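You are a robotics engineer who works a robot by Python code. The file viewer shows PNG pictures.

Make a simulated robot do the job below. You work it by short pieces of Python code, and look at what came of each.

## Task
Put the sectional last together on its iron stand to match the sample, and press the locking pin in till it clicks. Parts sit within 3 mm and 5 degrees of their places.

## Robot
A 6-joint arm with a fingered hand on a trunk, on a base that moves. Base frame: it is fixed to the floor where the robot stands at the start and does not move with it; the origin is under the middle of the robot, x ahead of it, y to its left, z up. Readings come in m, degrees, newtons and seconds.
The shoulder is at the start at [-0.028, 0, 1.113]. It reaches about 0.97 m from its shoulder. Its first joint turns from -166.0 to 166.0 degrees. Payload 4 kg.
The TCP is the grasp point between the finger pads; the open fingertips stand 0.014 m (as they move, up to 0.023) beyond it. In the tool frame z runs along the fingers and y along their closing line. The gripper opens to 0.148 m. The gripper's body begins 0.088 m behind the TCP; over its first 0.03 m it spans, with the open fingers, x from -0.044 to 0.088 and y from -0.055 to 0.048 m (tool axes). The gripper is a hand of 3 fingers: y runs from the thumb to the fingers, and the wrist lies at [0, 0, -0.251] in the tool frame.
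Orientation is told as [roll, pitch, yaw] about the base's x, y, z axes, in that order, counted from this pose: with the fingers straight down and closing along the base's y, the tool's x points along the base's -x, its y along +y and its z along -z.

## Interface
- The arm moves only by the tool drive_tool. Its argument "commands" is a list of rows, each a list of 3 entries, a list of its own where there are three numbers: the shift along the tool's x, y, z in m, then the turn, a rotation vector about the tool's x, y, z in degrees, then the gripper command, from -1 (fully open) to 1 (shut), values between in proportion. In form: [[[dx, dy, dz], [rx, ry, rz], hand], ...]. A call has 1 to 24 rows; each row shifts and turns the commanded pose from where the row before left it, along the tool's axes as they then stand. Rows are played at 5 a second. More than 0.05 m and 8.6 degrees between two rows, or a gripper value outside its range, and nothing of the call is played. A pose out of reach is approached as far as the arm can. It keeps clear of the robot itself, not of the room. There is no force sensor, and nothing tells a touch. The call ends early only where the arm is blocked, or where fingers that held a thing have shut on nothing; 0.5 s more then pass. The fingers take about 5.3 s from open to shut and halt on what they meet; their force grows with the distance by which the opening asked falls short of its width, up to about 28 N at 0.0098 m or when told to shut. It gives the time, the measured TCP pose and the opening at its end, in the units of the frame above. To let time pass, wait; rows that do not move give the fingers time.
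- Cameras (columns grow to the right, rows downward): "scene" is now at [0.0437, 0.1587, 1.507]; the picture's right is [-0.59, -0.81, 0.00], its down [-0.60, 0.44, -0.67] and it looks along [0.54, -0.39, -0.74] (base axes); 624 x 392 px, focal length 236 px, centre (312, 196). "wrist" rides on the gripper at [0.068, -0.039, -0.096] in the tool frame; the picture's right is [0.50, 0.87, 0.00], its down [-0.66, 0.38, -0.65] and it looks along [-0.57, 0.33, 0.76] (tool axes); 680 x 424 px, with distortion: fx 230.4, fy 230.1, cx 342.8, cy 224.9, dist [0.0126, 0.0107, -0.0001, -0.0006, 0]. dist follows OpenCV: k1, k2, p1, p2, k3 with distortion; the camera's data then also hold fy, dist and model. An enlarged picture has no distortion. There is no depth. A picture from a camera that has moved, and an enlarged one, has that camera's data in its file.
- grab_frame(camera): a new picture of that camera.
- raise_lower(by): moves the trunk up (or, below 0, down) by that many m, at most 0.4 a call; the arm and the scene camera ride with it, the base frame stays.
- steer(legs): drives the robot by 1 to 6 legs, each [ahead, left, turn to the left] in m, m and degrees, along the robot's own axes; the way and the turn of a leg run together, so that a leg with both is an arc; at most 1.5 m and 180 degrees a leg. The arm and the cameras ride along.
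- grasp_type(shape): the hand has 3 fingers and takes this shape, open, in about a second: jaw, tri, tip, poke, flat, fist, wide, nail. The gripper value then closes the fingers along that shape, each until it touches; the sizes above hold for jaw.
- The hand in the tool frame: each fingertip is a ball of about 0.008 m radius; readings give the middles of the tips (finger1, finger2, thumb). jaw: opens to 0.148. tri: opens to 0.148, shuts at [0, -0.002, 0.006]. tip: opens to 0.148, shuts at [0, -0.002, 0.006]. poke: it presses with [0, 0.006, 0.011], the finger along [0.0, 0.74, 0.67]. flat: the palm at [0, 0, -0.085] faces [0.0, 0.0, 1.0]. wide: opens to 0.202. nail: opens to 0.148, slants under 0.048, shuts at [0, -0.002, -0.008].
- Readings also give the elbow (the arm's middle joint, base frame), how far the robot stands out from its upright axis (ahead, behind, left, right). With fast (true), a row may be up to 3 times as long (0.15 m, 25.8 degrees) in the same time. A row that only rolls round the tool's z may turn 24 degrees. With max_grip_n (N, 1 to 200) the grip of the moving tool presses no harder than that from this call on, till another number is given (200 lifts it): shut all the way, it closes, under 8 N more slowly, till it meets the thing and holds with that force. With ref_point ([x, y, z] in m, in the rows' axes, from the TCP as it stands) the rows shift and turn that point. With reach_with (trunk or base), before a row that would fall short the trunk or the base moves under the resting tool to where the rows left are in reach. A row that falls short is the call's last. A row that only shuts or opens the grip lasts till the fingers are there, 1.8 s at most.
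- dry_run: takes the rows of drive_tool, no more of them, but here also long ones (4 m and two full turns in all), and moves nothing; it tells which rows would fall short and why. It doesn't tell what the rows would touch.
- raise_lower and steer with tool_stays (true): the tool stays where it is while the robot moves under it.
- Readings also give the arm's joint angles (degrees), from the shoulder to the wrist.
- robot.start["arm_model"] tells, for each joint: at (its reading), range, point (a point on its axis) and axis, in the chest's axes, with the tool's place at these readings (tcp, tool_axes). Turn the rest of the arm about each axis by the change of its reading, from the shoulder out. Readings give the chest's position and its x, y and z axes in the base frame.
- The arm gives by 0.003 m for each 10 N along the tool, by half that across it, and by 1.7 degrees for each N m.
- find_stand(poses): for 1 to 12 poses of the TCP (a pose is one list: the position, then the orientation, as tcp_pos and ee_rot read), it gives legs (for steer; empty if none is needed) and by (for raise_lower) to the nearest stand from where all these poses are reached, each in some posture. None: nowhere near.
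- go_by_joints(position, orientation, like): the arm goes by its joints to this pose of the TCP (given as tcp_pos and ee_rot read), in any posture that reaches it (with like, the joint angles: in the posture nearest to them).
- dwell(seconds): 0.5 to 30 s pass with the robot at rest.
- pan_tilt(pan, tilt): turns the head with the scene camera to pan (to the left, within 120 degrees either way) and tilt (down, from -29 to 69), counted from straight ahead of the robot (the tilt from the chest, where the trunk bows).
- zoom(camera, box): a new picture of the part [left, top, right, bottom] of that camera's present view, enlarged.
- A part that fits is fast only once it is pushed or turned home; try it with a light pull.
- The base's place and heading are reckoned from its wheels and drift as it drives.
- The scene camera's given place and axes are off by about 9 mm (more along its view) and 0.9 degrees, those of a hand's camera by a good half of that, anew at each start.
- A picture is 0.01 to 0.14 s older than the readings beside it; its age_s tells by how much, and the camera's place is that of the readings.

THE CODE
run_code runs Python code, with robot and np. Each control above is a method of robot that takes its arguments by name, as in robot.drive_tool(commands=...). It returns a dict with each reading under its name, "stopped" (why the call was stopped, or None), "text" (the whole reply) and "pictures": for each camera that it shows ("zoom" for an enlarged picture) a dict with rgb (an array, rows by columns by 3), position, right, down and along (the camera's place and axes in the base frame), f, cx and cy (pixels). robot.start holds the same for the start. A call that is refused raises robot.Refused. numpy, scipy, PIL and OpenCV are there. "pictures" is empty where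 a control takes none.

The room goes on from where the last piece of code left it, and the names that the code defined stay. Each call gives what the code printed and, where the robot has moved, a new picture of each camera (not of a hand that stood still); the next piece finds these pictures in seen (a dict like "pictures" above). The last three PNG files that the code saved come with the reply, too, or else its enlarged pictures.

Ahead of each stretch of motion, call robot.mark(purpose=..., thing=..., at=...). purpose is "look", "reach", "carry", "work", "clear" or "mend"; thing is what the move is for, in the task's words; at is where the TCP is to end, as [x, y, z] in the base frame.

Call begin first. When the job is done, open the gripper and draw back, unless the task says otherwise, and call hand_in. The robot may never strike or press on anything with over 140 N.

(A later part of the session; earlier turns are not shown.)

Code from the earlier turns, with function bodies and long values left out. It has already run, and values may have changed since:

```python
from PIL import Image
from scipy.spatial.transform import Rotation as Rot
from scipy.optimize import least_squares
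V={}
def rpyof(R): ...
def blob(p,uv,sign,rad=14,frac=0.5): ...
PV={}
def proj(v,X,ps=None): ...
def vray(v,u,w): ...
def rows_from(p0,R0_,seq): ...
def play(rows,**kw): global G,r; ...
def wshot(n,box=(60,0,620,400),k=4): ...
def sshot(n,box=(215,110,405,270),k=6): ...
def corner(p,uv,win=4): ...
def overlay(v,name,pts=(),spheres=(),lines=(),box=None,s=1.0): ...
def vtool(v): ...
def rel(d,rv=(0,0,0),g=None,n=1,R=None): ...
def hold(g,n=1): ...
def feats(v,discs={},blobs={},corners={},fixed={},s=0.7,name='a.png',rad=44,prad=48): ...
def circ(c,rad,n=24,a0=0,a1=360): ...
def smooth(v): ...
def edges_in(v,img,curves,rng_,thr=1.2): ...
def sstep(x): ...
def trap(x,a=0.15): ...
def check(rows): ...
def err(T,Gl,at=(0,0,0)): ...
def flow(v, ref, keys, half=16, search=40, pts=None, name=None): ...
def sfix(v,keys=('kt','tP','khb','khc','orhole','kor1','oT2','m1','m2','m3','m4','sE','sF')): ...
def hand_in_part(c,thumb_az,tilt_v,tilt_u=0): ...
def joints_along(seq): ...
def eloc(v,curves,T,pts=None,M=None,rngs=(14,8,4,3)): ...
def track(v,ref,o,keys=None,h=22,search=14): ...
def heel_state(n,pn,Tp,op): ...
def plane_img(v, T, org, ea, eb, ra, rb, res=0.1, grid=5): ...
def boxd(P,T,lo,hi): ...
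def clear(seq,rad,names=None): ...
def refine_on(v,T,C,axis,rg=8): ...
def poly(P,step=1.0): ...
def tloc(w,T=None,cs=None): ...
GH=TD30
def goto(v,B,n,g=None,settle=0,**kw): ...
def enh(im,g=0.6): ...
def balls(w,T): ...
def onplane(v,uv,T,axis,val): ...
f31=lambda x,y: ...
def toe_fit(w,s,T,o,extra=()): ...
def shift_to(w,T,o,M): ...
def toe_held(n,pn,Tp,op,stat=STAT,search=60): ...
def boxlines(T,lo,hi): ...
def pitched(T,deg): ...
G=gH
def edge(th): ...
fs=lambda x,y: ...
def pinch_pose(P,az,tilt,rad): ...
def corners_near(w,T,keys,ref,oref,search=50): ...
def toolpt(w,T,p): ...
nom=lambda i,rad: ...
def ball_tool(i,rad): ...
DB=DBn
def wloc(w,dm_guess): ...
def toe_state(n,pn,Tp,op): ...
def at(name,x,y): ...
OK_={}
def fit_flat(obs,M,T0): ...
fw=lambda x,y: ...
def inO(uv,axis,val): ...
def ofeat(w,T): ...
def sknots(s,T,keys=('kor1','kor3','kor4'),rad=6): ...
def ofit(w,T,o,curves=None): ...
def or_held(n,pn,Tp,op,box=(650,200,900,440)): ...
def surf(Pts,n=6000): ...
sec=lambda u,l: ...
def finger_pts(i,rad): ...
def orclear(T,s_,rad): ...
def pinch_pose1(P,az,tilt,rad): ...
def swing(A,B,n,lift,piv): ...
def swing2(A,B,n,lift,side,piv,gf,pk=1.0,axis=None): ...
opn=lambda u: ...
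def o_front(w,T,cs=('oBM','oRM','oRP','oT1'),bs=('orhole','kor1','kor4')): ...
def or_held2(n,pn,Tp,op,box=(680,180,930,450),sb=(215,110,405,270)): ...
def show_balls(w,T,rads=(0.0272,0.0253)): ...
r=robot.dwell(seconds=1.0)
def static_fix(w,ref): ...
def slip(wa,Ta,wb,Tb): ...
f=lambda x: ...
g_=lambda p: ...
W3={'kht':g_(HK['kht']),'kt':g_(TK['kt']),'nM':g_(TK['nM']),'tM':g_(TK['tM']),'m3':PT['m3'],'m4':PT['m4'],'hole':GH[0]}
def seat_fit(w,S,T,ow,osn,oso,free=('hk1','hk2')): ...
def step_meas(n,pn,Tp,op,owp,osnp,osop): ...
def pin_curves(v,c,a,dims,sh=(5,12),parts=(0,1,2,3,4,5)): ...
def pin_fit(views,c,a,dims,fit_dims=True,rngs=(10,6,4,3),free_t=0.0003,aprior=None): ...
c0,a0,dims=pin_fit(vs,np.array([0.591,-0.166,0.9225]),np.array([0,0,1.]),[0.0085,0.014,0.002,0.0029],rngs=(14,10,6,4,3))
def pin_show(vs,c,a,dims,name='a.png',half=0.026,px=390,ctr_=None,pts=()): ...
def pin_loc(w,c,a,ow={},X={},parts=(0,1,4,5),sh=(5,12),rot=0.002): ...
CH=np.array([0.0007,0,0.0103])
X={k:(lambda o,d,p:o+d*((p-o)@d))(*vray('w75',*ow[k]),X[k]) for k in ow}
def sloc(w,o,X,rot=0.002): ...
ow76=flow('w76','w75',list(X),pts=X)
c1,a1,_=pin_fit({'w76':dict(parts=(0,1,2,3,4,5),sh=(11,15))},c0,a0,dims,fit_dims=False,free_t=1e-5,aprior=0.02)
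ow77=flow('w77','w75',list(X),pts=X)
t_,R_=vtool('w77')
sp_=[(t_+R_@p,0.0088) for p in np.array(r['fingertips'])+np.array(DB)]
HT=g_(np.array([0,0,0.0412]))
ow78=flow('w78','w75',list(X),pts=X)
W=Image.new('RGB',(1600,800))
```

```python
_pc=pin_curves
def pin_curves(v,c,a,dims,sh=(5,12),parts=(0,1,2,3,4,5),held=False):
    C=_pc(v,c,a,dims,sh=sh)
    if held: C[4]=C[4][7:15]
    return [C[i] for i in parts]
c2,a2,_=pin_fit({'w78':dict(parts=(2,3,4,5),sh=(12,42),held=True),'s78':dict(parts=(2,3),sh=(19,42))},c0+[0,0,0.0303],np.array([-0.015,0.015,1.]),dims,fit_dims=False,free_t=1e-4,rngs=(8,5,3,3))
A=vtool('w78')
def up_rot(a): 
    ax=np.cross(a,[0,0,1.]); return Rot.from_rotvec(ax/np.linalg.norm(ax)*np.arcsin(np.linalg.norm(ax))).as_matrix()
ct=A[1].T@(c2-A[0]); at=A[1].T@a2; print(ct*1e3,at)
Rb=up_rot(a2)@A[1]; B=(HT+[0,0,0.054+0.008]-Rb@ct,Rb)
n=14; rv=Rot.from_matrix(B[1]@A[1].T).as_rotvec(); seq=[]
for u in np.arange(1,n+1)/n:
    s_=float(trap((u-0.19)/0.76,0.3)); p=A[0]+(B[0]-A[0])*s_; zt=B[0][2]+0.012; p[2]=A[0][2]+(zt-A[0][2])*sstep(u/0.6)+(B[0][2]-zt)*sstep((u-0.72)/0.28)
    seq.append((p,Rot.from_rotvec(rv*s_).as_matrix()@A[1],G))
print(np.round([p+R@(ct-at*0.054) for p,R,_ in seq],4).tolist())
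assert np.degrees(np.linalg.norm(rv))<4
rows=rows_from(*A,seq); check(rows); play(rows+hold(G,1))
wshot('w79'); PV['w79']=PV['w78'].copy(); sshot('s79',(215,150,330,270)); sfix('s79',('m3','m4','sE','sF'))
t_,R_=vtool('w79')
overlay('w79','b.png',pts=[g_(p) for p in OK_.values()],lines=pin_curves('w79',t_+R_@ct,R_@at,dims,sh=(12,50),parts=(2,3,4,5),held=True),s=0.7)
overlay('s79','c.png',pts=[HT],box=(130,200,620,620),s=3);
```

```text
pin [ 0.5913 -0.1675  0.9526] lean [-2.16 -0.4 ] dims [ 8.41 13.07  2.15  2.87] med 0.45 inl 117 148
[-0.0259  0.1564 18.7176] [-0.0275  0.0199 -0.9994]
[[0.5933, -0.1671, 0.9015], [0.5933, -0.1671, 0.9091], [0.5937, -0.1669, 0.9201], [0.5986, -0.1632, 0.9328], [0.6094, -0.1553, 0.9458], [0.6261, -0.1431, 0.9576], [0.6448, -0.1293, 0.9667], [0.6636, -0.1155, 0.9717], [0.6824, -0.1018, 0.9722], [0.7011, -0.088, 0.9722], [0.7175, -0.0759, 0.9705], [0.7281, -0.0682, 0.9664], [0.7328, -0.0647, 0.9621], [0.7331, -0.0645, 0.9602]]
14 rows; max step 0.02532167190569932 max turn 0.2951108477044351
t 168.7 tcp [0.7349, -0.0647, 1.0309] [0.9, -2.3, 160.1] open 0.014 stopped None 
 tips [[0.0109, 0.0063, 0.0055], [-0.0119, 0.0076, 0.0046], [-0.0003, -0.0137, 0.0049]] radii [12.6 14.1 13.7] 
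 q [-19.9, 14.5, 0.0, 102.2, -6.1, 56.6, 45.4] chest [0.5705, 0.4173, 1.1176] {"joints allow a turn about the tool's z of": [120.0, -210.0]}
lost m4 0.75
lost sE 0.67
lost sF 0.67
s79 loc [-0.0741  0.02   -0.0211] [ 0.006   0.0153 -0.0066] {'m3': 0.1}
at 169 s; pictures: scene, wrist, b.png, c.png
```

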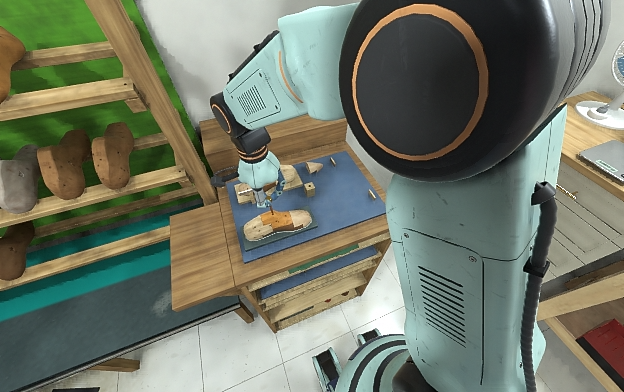

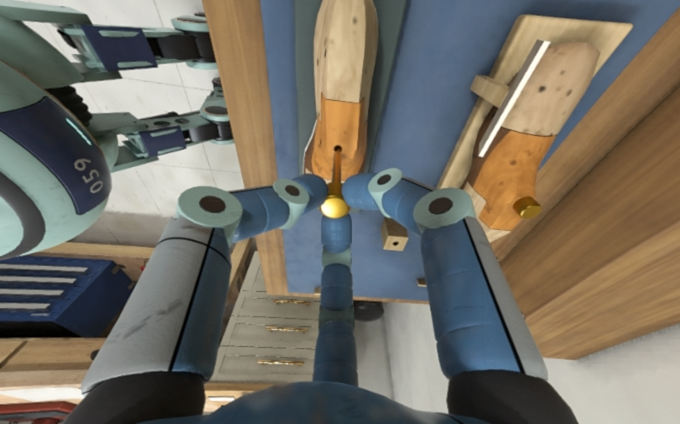

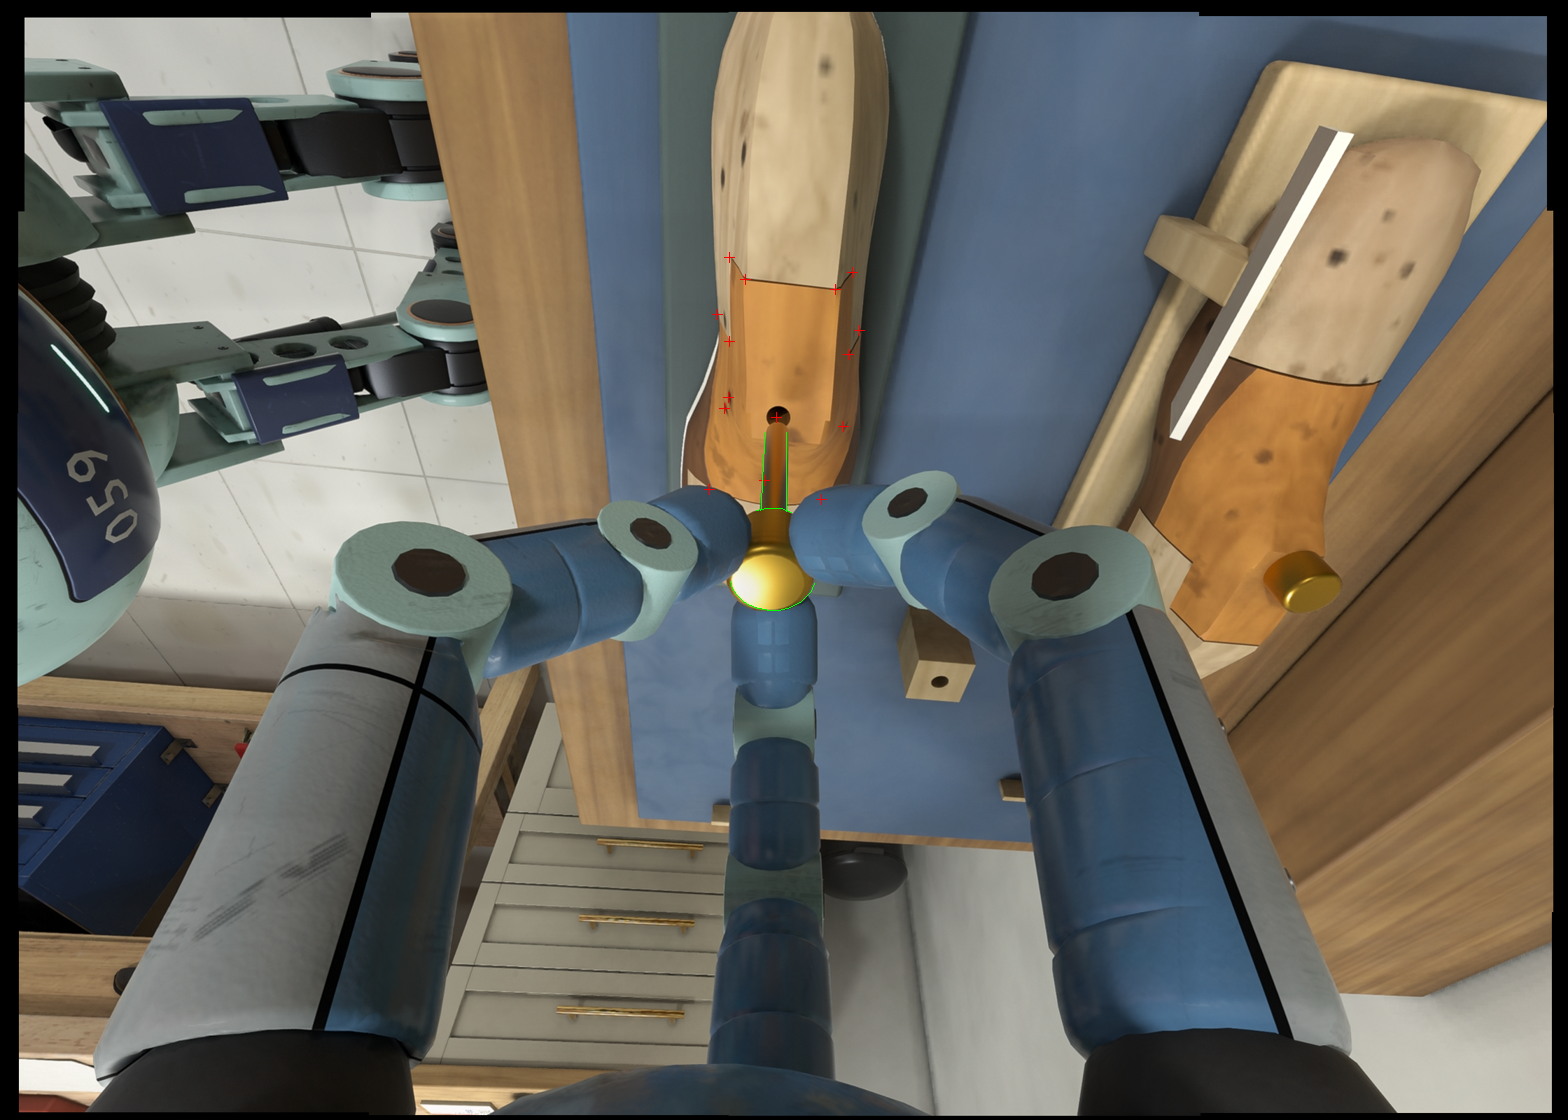

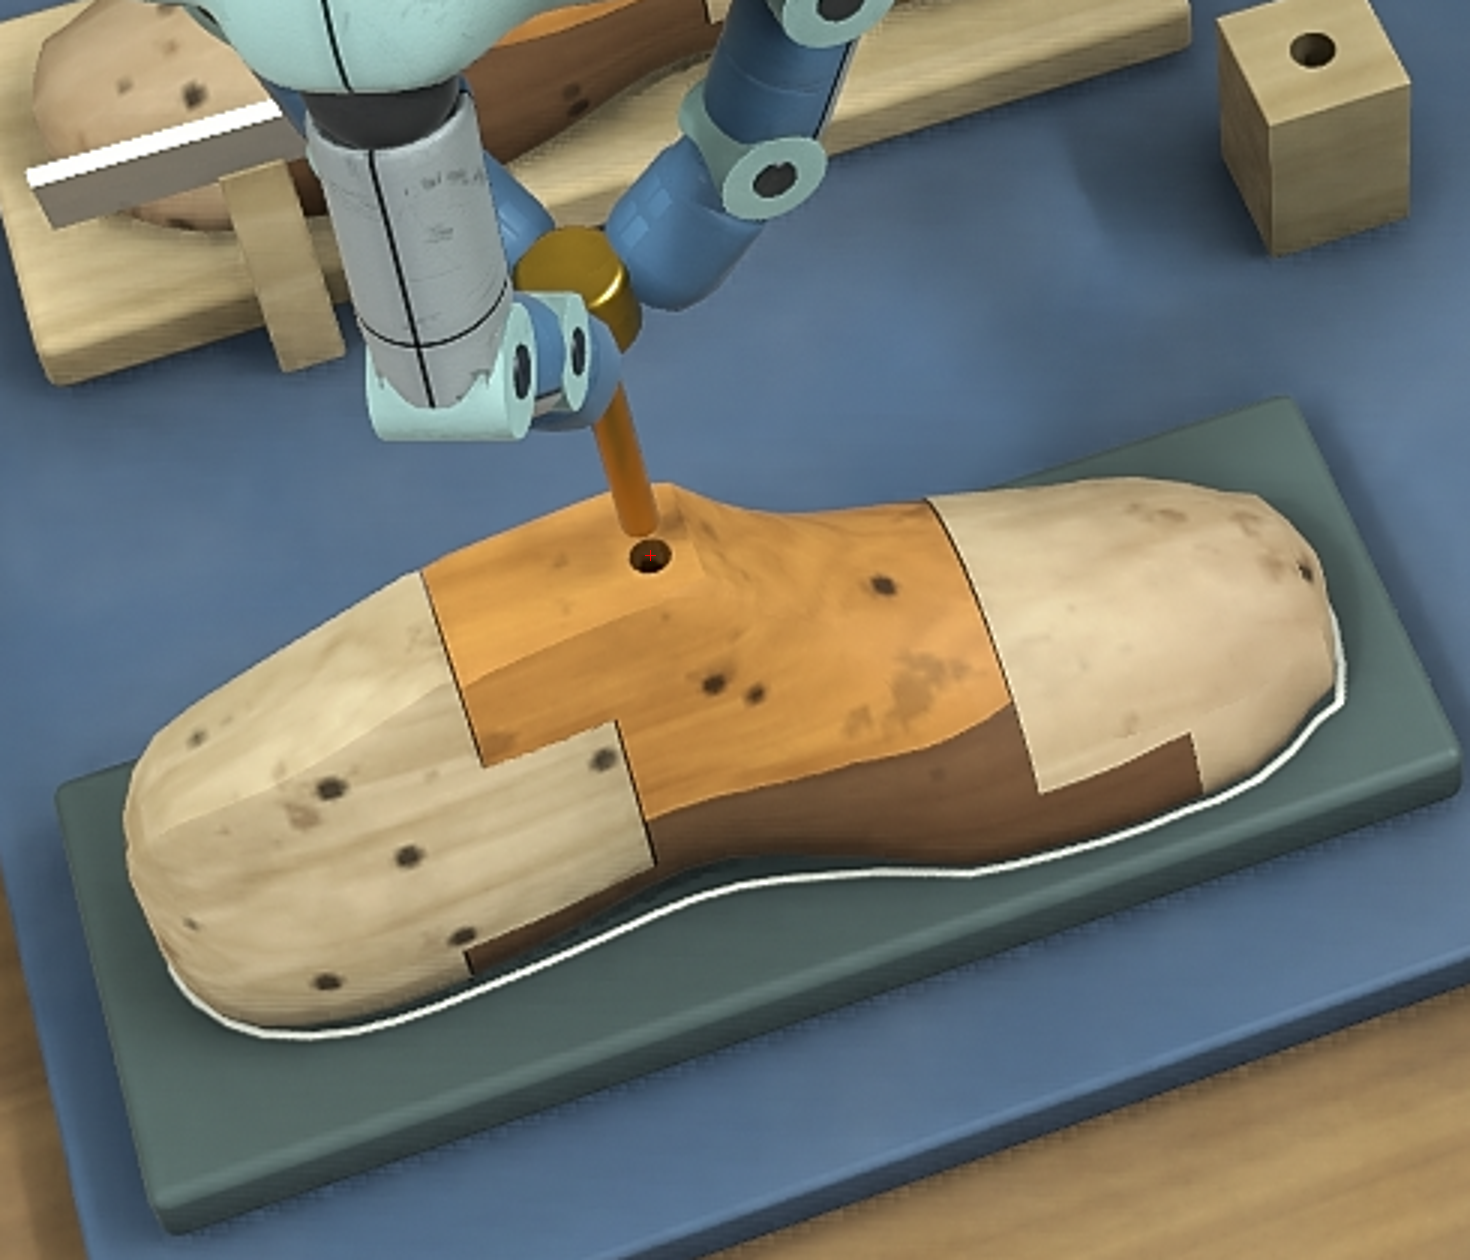

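```python
ow=feats('w79',corners={'oRM':(746,280),'oRP':(837,289),'oBP':(854,271),'oNP':(850,353),'bt1':(919,660),'bt2':(975,665)})
for k,uv in {'kht':(825,66),'hk1':(745,152),'hk2':(724,181)}.items(): ow[k]=blob(V['w79'],np.array(uv)/.7,-1,rad=20)
ow['bh']=blob(V['w79'],np.array([940,682])/.7,-1,rad=20)
X2={**{k:g_(OK_[k]) for k in ('oRM','oRP','oBP','oNP')},**{k:W3[k] for k in ('kht','hk1','hk2')},'bt1':X['bt1'],'bt2':X['bt2'],'bh':np.r_[c0[:2],0.9083]}
sloc('w79',ow,X2)
def hole_fix(v,a0=0,a1=345):
    C=circ([0,0,41.2],3.25,n=28,a0=a0,a1=a1)@GH[1].T+GH[0]; img=smooth(v); x=np.zeros(3); er=(C-HT)/0.00325
    for rg in (5,3,2.5):
        D=edges_in(v,img,[C+np.r_[x[:2],0]+er*x[2]],rg if v[0]=='w' else 2); ix=[d[1] for d in D]
        f=lambda x:np.r_[((proj(v,(C+np.r_[x[:2],0]+er*x[2])[ix])-np.array([d[2] for d in D]))*np.array([d[3] for d in D])).sum(1),x[2]/0.0002]
        s=least_squares(f,x,x_scale=1e-3,loss='cauchy',f_scale=0.5); x=s.x
    PV[v]=PV[v].copy(); PV[v][:2]-=x[:2]; print(v,'hole',np.round(x*1e3,2),'med %.2f'%np.median(np.abs(s.fun)),len(D))
hole_fix('w79',60,300); hole_fix('s79')
t_,R_=vtool('w79')
vs={'w79':dict(parts=(2,3,4,5),sh=(12,49),held=True),'s79':dict(parts=(2,3),sh=(27,50))}
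c3,a3,_=pin_fit(vs,t_+R_@ct,R_@at,dims,fit_dims=False,free_t=1e-5,rngs=(6,4,3,3))
print('axis at hole top',np.round((c3+a3*(HT[2]-c3[2])/a3[2]-HT)*1e3,2),'head above',(c3-HT)*1e3,'in hand',R_.T@(c3-t_)*1e3,R_.T@a3)
hc=circ([0,0,41.2],3.25,n=40)@GH[1].T+GH[0]
uv=proj('w79',HT).astype(int); overlay('w79','b.png',pts=[c3-a3*L for L in(0.052,)],lines=pin_curves('w79',c3,a3,dims,**vs['w79'])+[hc],box=(uv[0]-90,uv[1]-40,uv[0]+90,uv[1]+300),s=4)
uv=proj('s79',HT).astype(int); overlay('s79','c.png',pts=[c3-a3*L for L in(0.052,)],lines=pin_curves('s79',c3,a3,dims,sh=(27,50))+[hc],box=(uv[0]-70,uv[1]-120,uv[0]+30,uv[1]+20),s=9)
z=robot.zoom(camera='wrist',box=[298,125,378,185])['pictures']['zoom']['rgb']; Image.fromarray(z).resize((z.shape[1]*2,z.shape[0]*2),Image.BICUBIC).save('a.png')
```

```text
w79 [ 0.16  0.32  1.84  0.16 -0.97 -0.37] {'oRM': 2.7, 'oRP': 1.2, 'oBP': 1.6, 'oNP': 2.8, 'bt1': 0.2, 'bt2': 0.3, 'kht': 0.5, 'hk1': 0.8, 'hk2': 0.2, 'bh': 0.1}
w79 hole [-0.58 -0.26  0.02] med 0.07 28
s79 hole [ 0.14  0.12 -0.18] med 0.06 28
pin [ 0.7344 -0.0643  1.0143] lean [ 0.87 -0.1 ] dims [ 8.41 13.07  2.15  2.87] med 0.50 inl 125 162
axis at hole top [0.32 0.33 0.  ] head above [ 1.2587  0.2243 62.1194] in hand [ 0.0978  0.0567 18.3413] [-0.0154  0.0074 -0.9999]
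at 169 s; pictures: b.png, c.png, a.png
```

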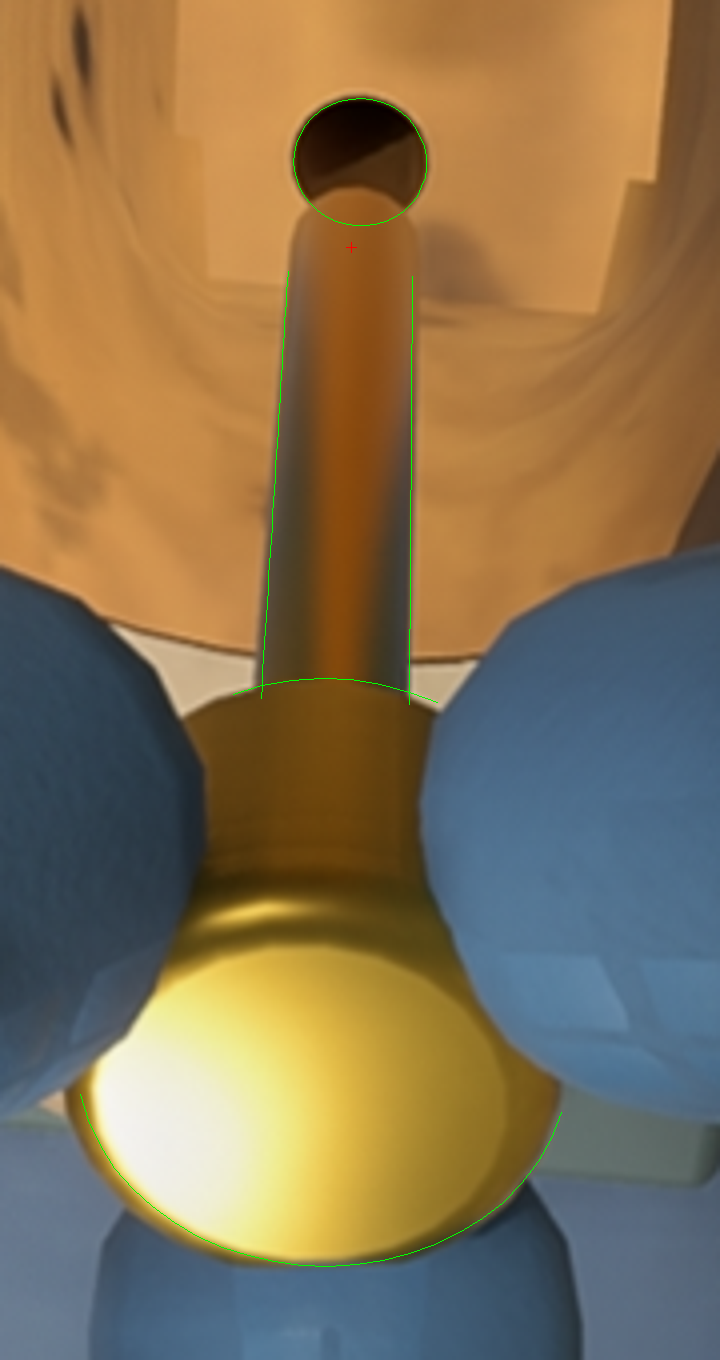

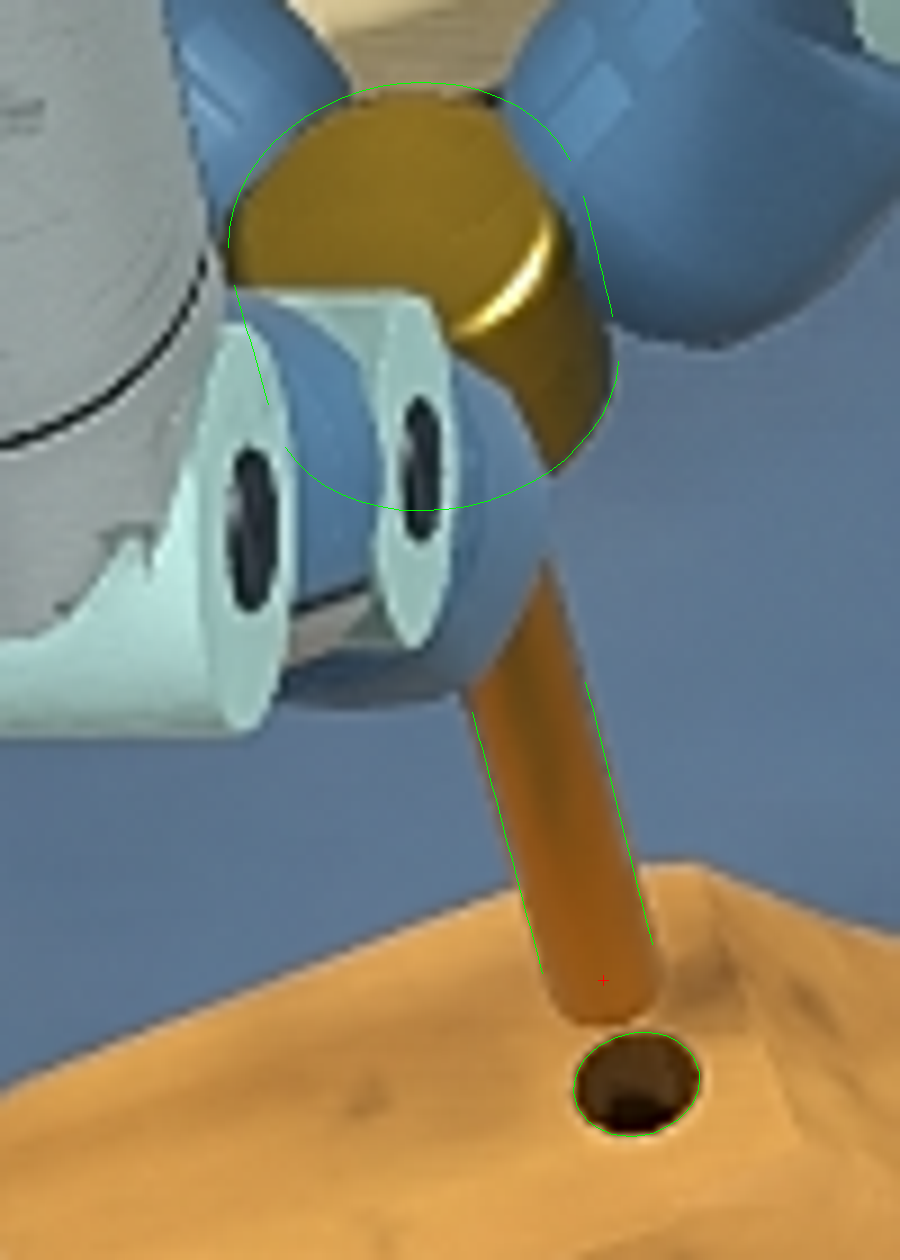

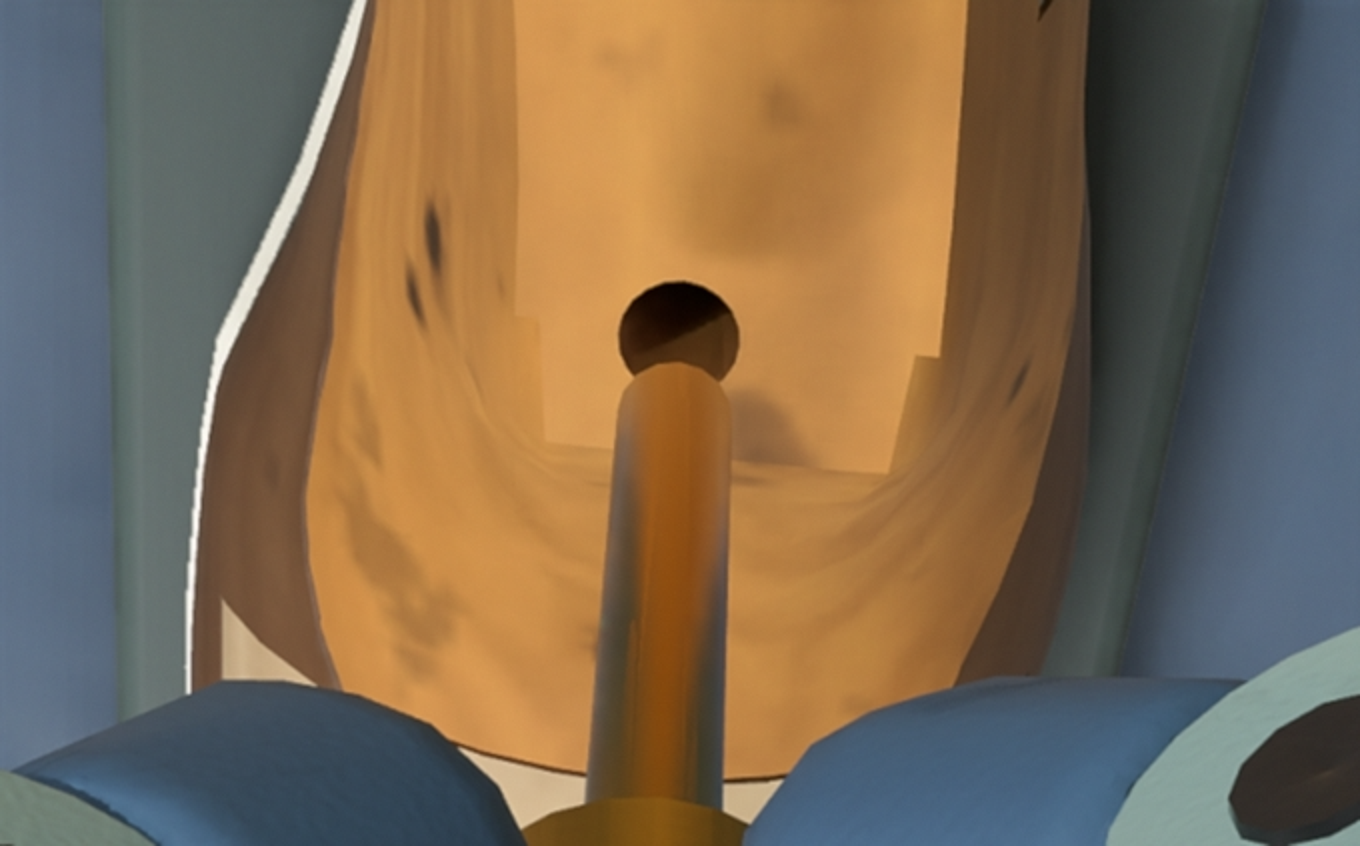

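```python
dims=np.array([0.0085,0.01305,0.0021,0.003])
c3,a3,_=pin_fit(vs,c3,a3,dims,fit_dims=False,free_t=1e-5,rngs=(3,2.5,2))
print('axis at hole top',np.round((c3+a3*(HT[2]-c3[2])/a3[2]-HT)*1e3,2))
A=vtool('w79'); ct=A[1].T@(c3-A[0]); at=A[1].T@a3; LP=0.0525
Rb=up_rot(a3)@A[1]; B=(HT+[0,0,LP+0.002]-Rb@ct,Rb); goto('w79',B,3,settle=2)
def pin_meas(n,pn,c,a,shw=(12,49),shs=(27,50),hole=True):
    w,S,wp,Sp='w%d'%n,'s%d'%n,'w%d'%pn,'s%d'%pn; wshot(w); PV[w]=PV[wp].copy(); sshot(S,(215,150,330,270)); PV[S]=PV[Sp].copy()
    o=flow(w,wp,list(X3),pts=X3,search=36); sloc(w,o,X3)
    os_=track(S,'s79',OS79,h=8,search=4); f=lambda x:np.concatenate([proj(S,XS[k]+np.r_[x,0])-os_[k] for k in os_]); x=least_squares(f,np.zeros(2),x_scale=1e-3).x; PV[S][:2]-=x
    tp,Rp_=vtool(wp); t_,R_=vtool(w); c=t_+R_@Rp_.T@(c-tp); a=R_@Rp_.T@a
    print('by hand: axis at hole top',np.round((c+a*(HT[2]-c[2])/a[2]-HT)*1e3,2),'head above',np.round((c-HT)*1e3,2),'lean',np.round(np.degrees(a[:2]),2))
    vs={w:dict(parts=(2,3,4,5),sh=shw,held=True),S:dict(parts=(2,3),sh=shs)}
    try:
        c2,a2,_=pin_fit(vs,c,a,dims,fit_dims=False,free_t=1e-5,rngs=(3,2.5,2)); print('by fit: axis at hole top',np.round((c2+a2*(HT[2]-c2[2])/a2[2]-HT)*1e3,2),'head above',np.round((c2-HT)*1e3,2))
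    except Exception as e: print('fit failed',e)
    uv=proj(w,HT).astype(int); i1=overlay(w,'b.png',pts=[c-a*LP],lines=pin_curves(w,c,a,dims,**vs[w]),box=(uv[0]-90,uv[1]-50,uv[0]+90,uv[1]+270),s=3.5)
    uv=proj(S,HT).astype(int); i2=overlay(S,'b.png',pts=[c-a*LP],lines=pin_curves(S,c,a,dims,sh=shs),box=(uv[0]-70,uv[1]-115,uv[0]+35,uv[1]+25),s=8)
    W=Image.new('RGB',(1470,1120)); W.paste(i1,(0,0)); W.paste(i2,(630,0)); W.save('b.png')
    z=robot.zoom(camera='wrist',box=[298,130,378,190])['pictures']['zoom']['rgb']; Image.fromarray(z).resize((z.shape[1]*2,z.shape[0]*2),Image.BICUBIC).save('a.png')
    return c,a
onray=lambda o,d,p:o+d*((p-o)@d)
X3={k:onray(*vray('w79',*ow[k]),X2[k]) for k in ow}
XS={**{k:W3[k] for k in ('hk1','hk2','nM','tM')},**{k:g_(OK_[k]) for k in ('kor1','kor3','kor4')}}; OS79={k:tuple(proj('s79',XS[k])) for k in XS}
c80,a80=pin_meas(80,79,c3,a3)
```

```text
pin [ 0.7338 -0.0641  1.0136] lean [0.16 0.25] dims [ 8.5  13.05  2.1   3.  ] med 0.19 inl 143 162
axis at hole top [0.55 0.12 0.  ]
t 169.8 tcp [0.7356, -0.0649, 1.0222] [0.9, -2.2, 160.1] open 0.014 stopped None 
 tips [[0.0109, 0.0063, 0.0055], [-0.0119, 0.0076, 0.0046], [-0.0003, -0.0137, 0.0049]] radii [12.6 14.1 13.7] 
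 q [-19.8, 15.2, 0.0, 102.5, -6.1, 55.6, 45.3] chest [0.5705, 0.4172, 1.1176] {"joints allow a turn about the tool's z of": [120.0, -210.0]}
w80 [ 1.13  0.61 -1.08  1.6  -0.38 -1.98] {'oRM': 0.3, 'oRP': 0.5, 'oBP': 0.3, 'oNP': 0.7, 'bt1': 0.1, 'bt2': 0.1, 'kht': 0.7, 'hk1': 1.0, 'hk2': 0.2, 'bh': 0.2}
{'hk1': [-0.0, 0.0], 'hk2': [-0.0, 0.0], 'nM': [-0.0, 0.1], 'tM': [0.0, -0.0], 'kor1': [-0.0, 0.0], 'kor3': [-0.0, 0.0], 'kor4': [-0.0, 0.0]}
by hand: axis at hole top [ 0.49 -1.25  0.  ] head above [ 0.59 -0.97 54.22] lean [0.1 0.3]
pin [ 0.7331 -0.0656  1.0053] lean [-0.97  0.02] dims [ 8.5  13.05  2.1   3.  ] med 0.28 inl 134 162
by fit: axis at hole top [ 0.89 -1.14  0.  ] head above [-0.01 -1.13 53.1 ]
at 170 s; pictures: scene, wrist, b.png, a.png
```

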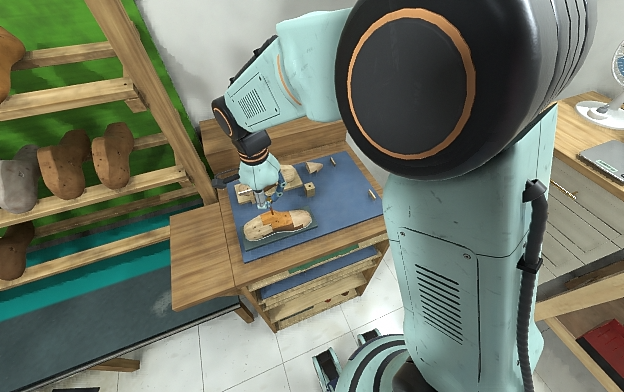

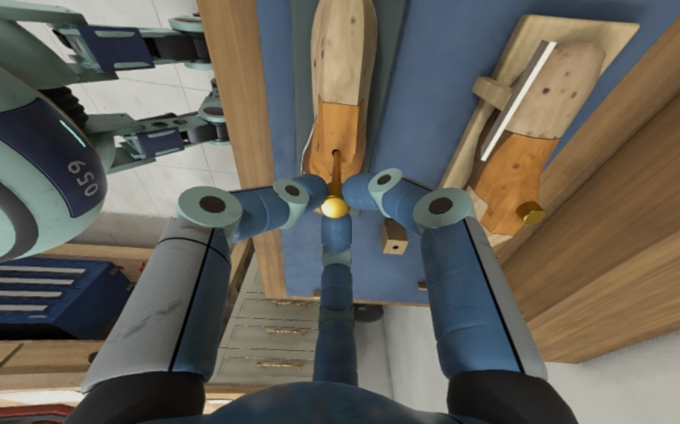

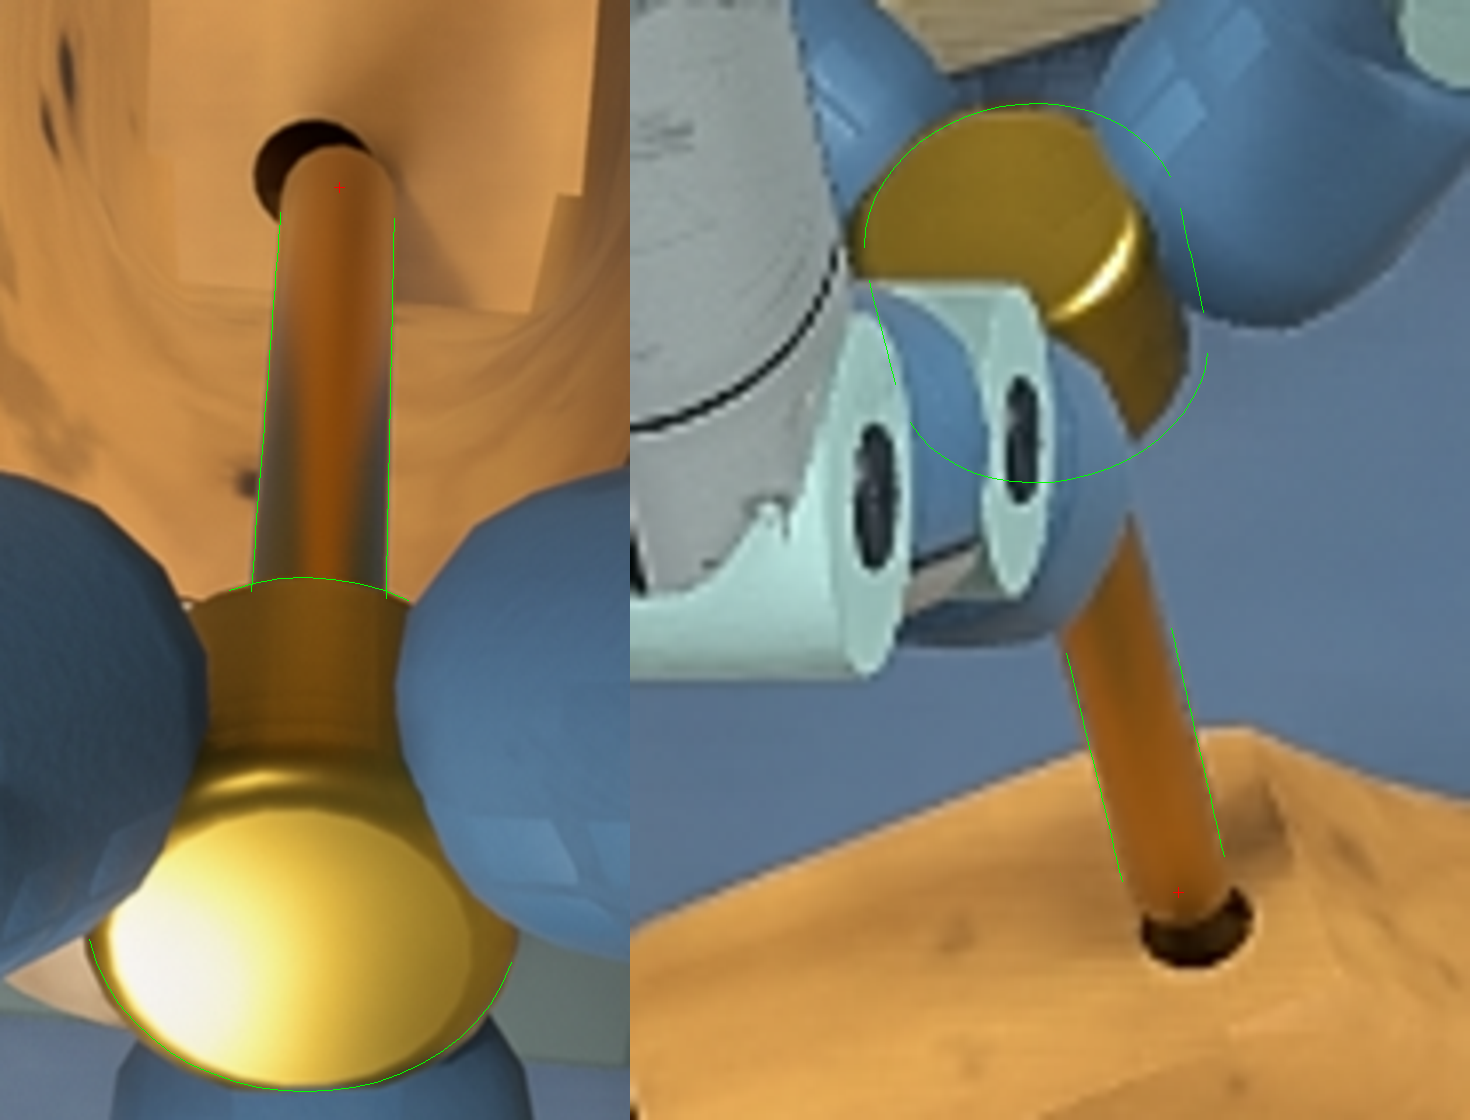

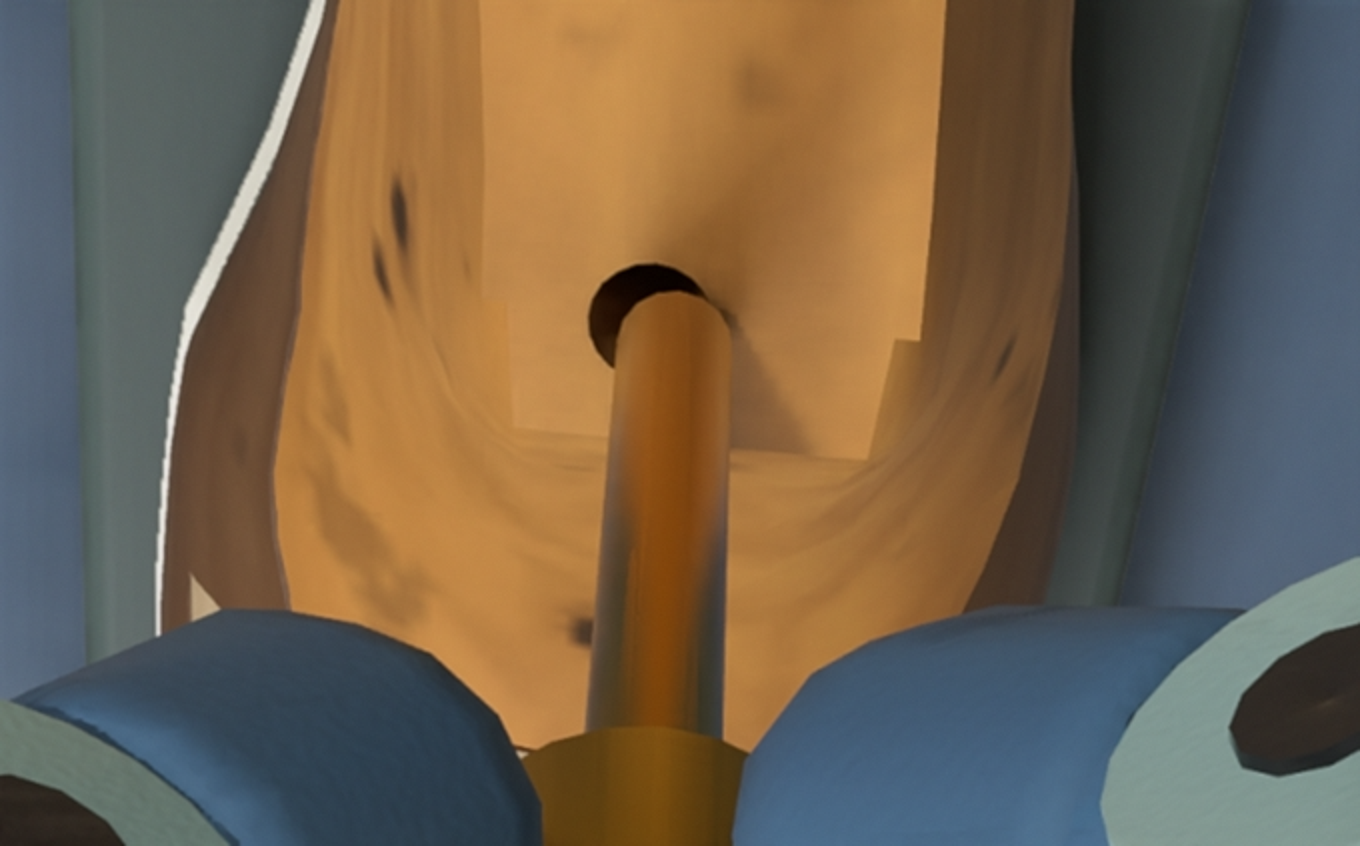

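```python
def pin_curves(v,c,a,dims,sh=(5,12),parts=(0,1,2,3,4,5),held=False):
    C=_pc(v,c,a,dims,sh=sh)
    if held and v[0]=='w': C[4]=C[4][7:15]
    if held and v[0]=='s': C[4]=C[4][16:]; C[5]=C[5][7:]
    return [C[i] for i in parts]
print([np.round(proj('s80',C)[[0,-1]]).tolist() for C in pin_curves('s80',c80,a80,dims,held=True)])
res={}
for n,(c,a) in {79:(c3,a3),80:(c80,a80)}.items():
    w,S='w%d'%n,'s%d'%n; vs={w:dict(parts=(2,3),sh=(12,49),held=True),S:dict(parts=(0,2,3,4,5),sh=(27,50),held=True)}
    c_,a_,_=pin_fit(vs,c+[0.0008,0,0],a+[0.015,0,0],dims,fit_dims=False,free_t=1e-5,rngs=(3,2.5,2)); t_,R_=vtool(w); res[n]=(c_,a_)
    print('axis at hole top',np.round((c_+a_*(HT[2]-c_[2])/a_[2]-HT)*1e3,2),'head above',np.round((c_-HT)*1e3,2),'in hand',R_.T@(c_-t_)*1e3,R_.T@a_)
c,a=res[80]
uv=proj(w,HT).astype(int); i1=overlay(w,'b.png',pts=[c-a*LP],lines=pin_curves(w,c,a,dims,sh=(12,49),parts=(2,3,4,5),held=True),box=(uv[0]-90,uv[1]-50,uv[0]+90,uv[1]+270),s=3.5)
uv=proj(S,HT).astype(int); i2=overlay(S,'b.png',pts=[c-a*LP,HT],lines=pin_curves(S,c,a,dims,**vs[S]),box=(uv[0]-70,uv[1]-115,uv[0]+35,uv[1]+25),s=8)
W=Image.new('RGB',(1470,1120)); W.paste(i1,(0,0)); W.paste(i2,(630,0)); W.save('b.png')
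```

```text
[[[348.0, 309.0], [345.0, 296.0]], [[309.0, 318.0], [306.0, 305.0]], [[337.0, 320.0], [339.0, 329.0]], [[324.0, 323.0], [326.0, 332.0]], [[344.0, 323.0], [348.0, 314.0]], [[331.0, 283.0], [305.0, 301.0]]]
pin [ 0.7352 -0.0639  1.0136] lean [2.01 0.55] dims [ 8.5  13.05  2.1   3.  ] med 0.28 inl 151 165
axis at hole top [-0.09 -0.    0.  ] head above [ 2.06  0.58 61.39] in hand [ 0.7547 -0.5601 19.0463] [-0.0005 -0.01   -1.    ]
pin [ 0.735  -0.0653  1.0064] lean [2.04 0.55] dims [ 8.5  13.05  2.1   3.  ] med 0.31 inl 150 165
axis at hole top [-0.01 -1.31  0.  ] head above [ 1.92 -0.79 54.25] in hand [ 0.7562 -0.5379 18.9425] [ 0.0013 -0.0097 -1.    ]
at 170 s; pictures: b.png
```

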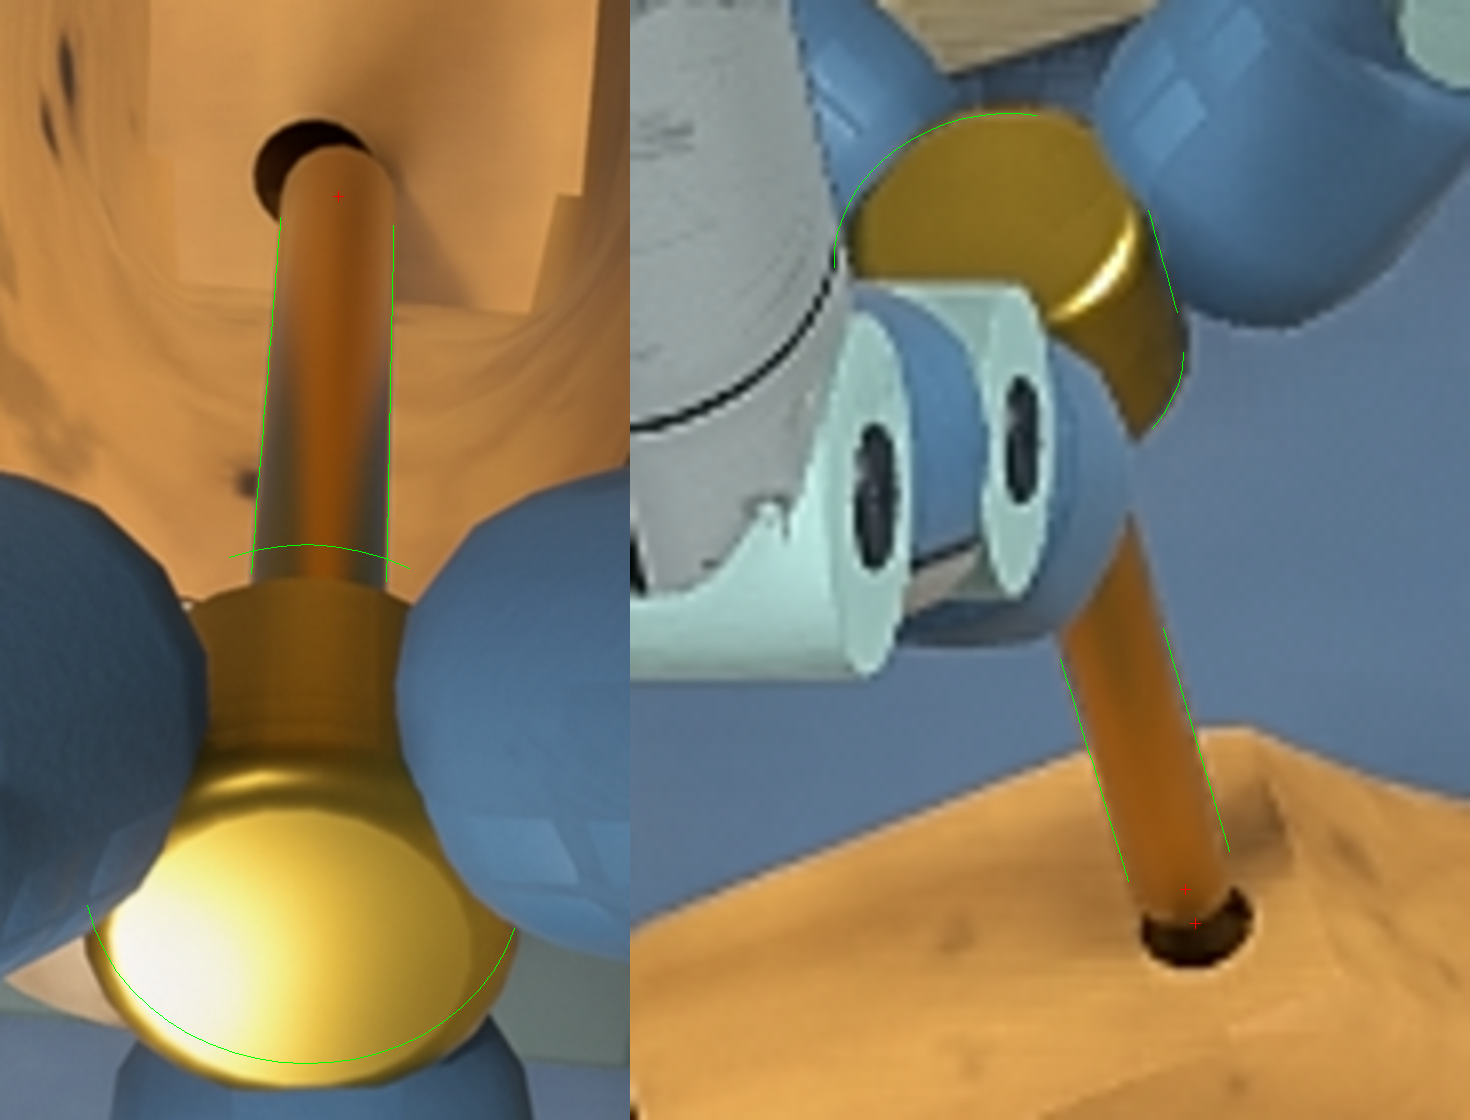

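```python
a80=np.array([np.radians(1.0),np.radians(0.35),1]); a80/=np.linalg.norm(a80); c80=HT+[0.0002,-0.00128,0]+a80*0.0546
A=vtool('w80'); ct=A[1].T@(c80-A[0]); at=A[1].T@a80
Rb=up_rot(a80)@A[1]; B=(HT+[0,0,0.0537]-Rb@ct,Rb); goto('w80',B,2,settle=2)
c81,a81=pin_meas(81,80,c80,a80)
```

```text
t 170.7 tcp [0.733, -0.0649, 1.0236] [0.0, -1.4, 160.2] open 0.014 stopped None 
 tips [[0.0109, 0.0063, 0.0055], [-0.0119, 0.0076, 0.0046], [-0.0003, -0.0137, 0.0049]] radii [12.6 14.1 13.7] 
 q [-19.0, 15.1, 0.0, 102.6, -4.5, 55.5, 43.7] chest [0.5705, 0.4172, 1.1176] {"joints allow a turn about the tool's z of": [120.0, -210.0]}
w81 [-0.59 -1.61  1.34  0.28 -0.89  1.32] {'oRM': 0.5, 'oRP': 0.2, 'oBP': 0.5, 'oNP': 0.9, 'bt1': 0.1, 'bt2': 0.1, 'kht': 0.3, 'hk1': 0.4, 'hk2': 0.1, 'bh': 0.1}
{'hk1': [-0.0, 0.0], 'hk2': [-0.0, 0.0], 'nM': [0.0, 0.1], 'tM': [0.0, -0.0], 'kor1': [0.0, 0.0], 'kor3': [-0.0, 0.0], 'kor4': [-0.0, 0.0]}
by hand: axis at hole top [0.26 0.01 0.  ] head above [ 0.25 -0.14 54.22] lean [-0.01 -0.15]
pin [ 0.7322 -0.0648  1.0049] lean [-1.98 -0.48] dims [ 8.5  13.05  2.1   3.  ] med 0.30 inl 138 162
by fit: axis at hole top [0.94 0.14 0.  ] head above [-0.89 -0.3  52.68]
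at 171 s; pictures: scene, wrist, b.png, a.png
```

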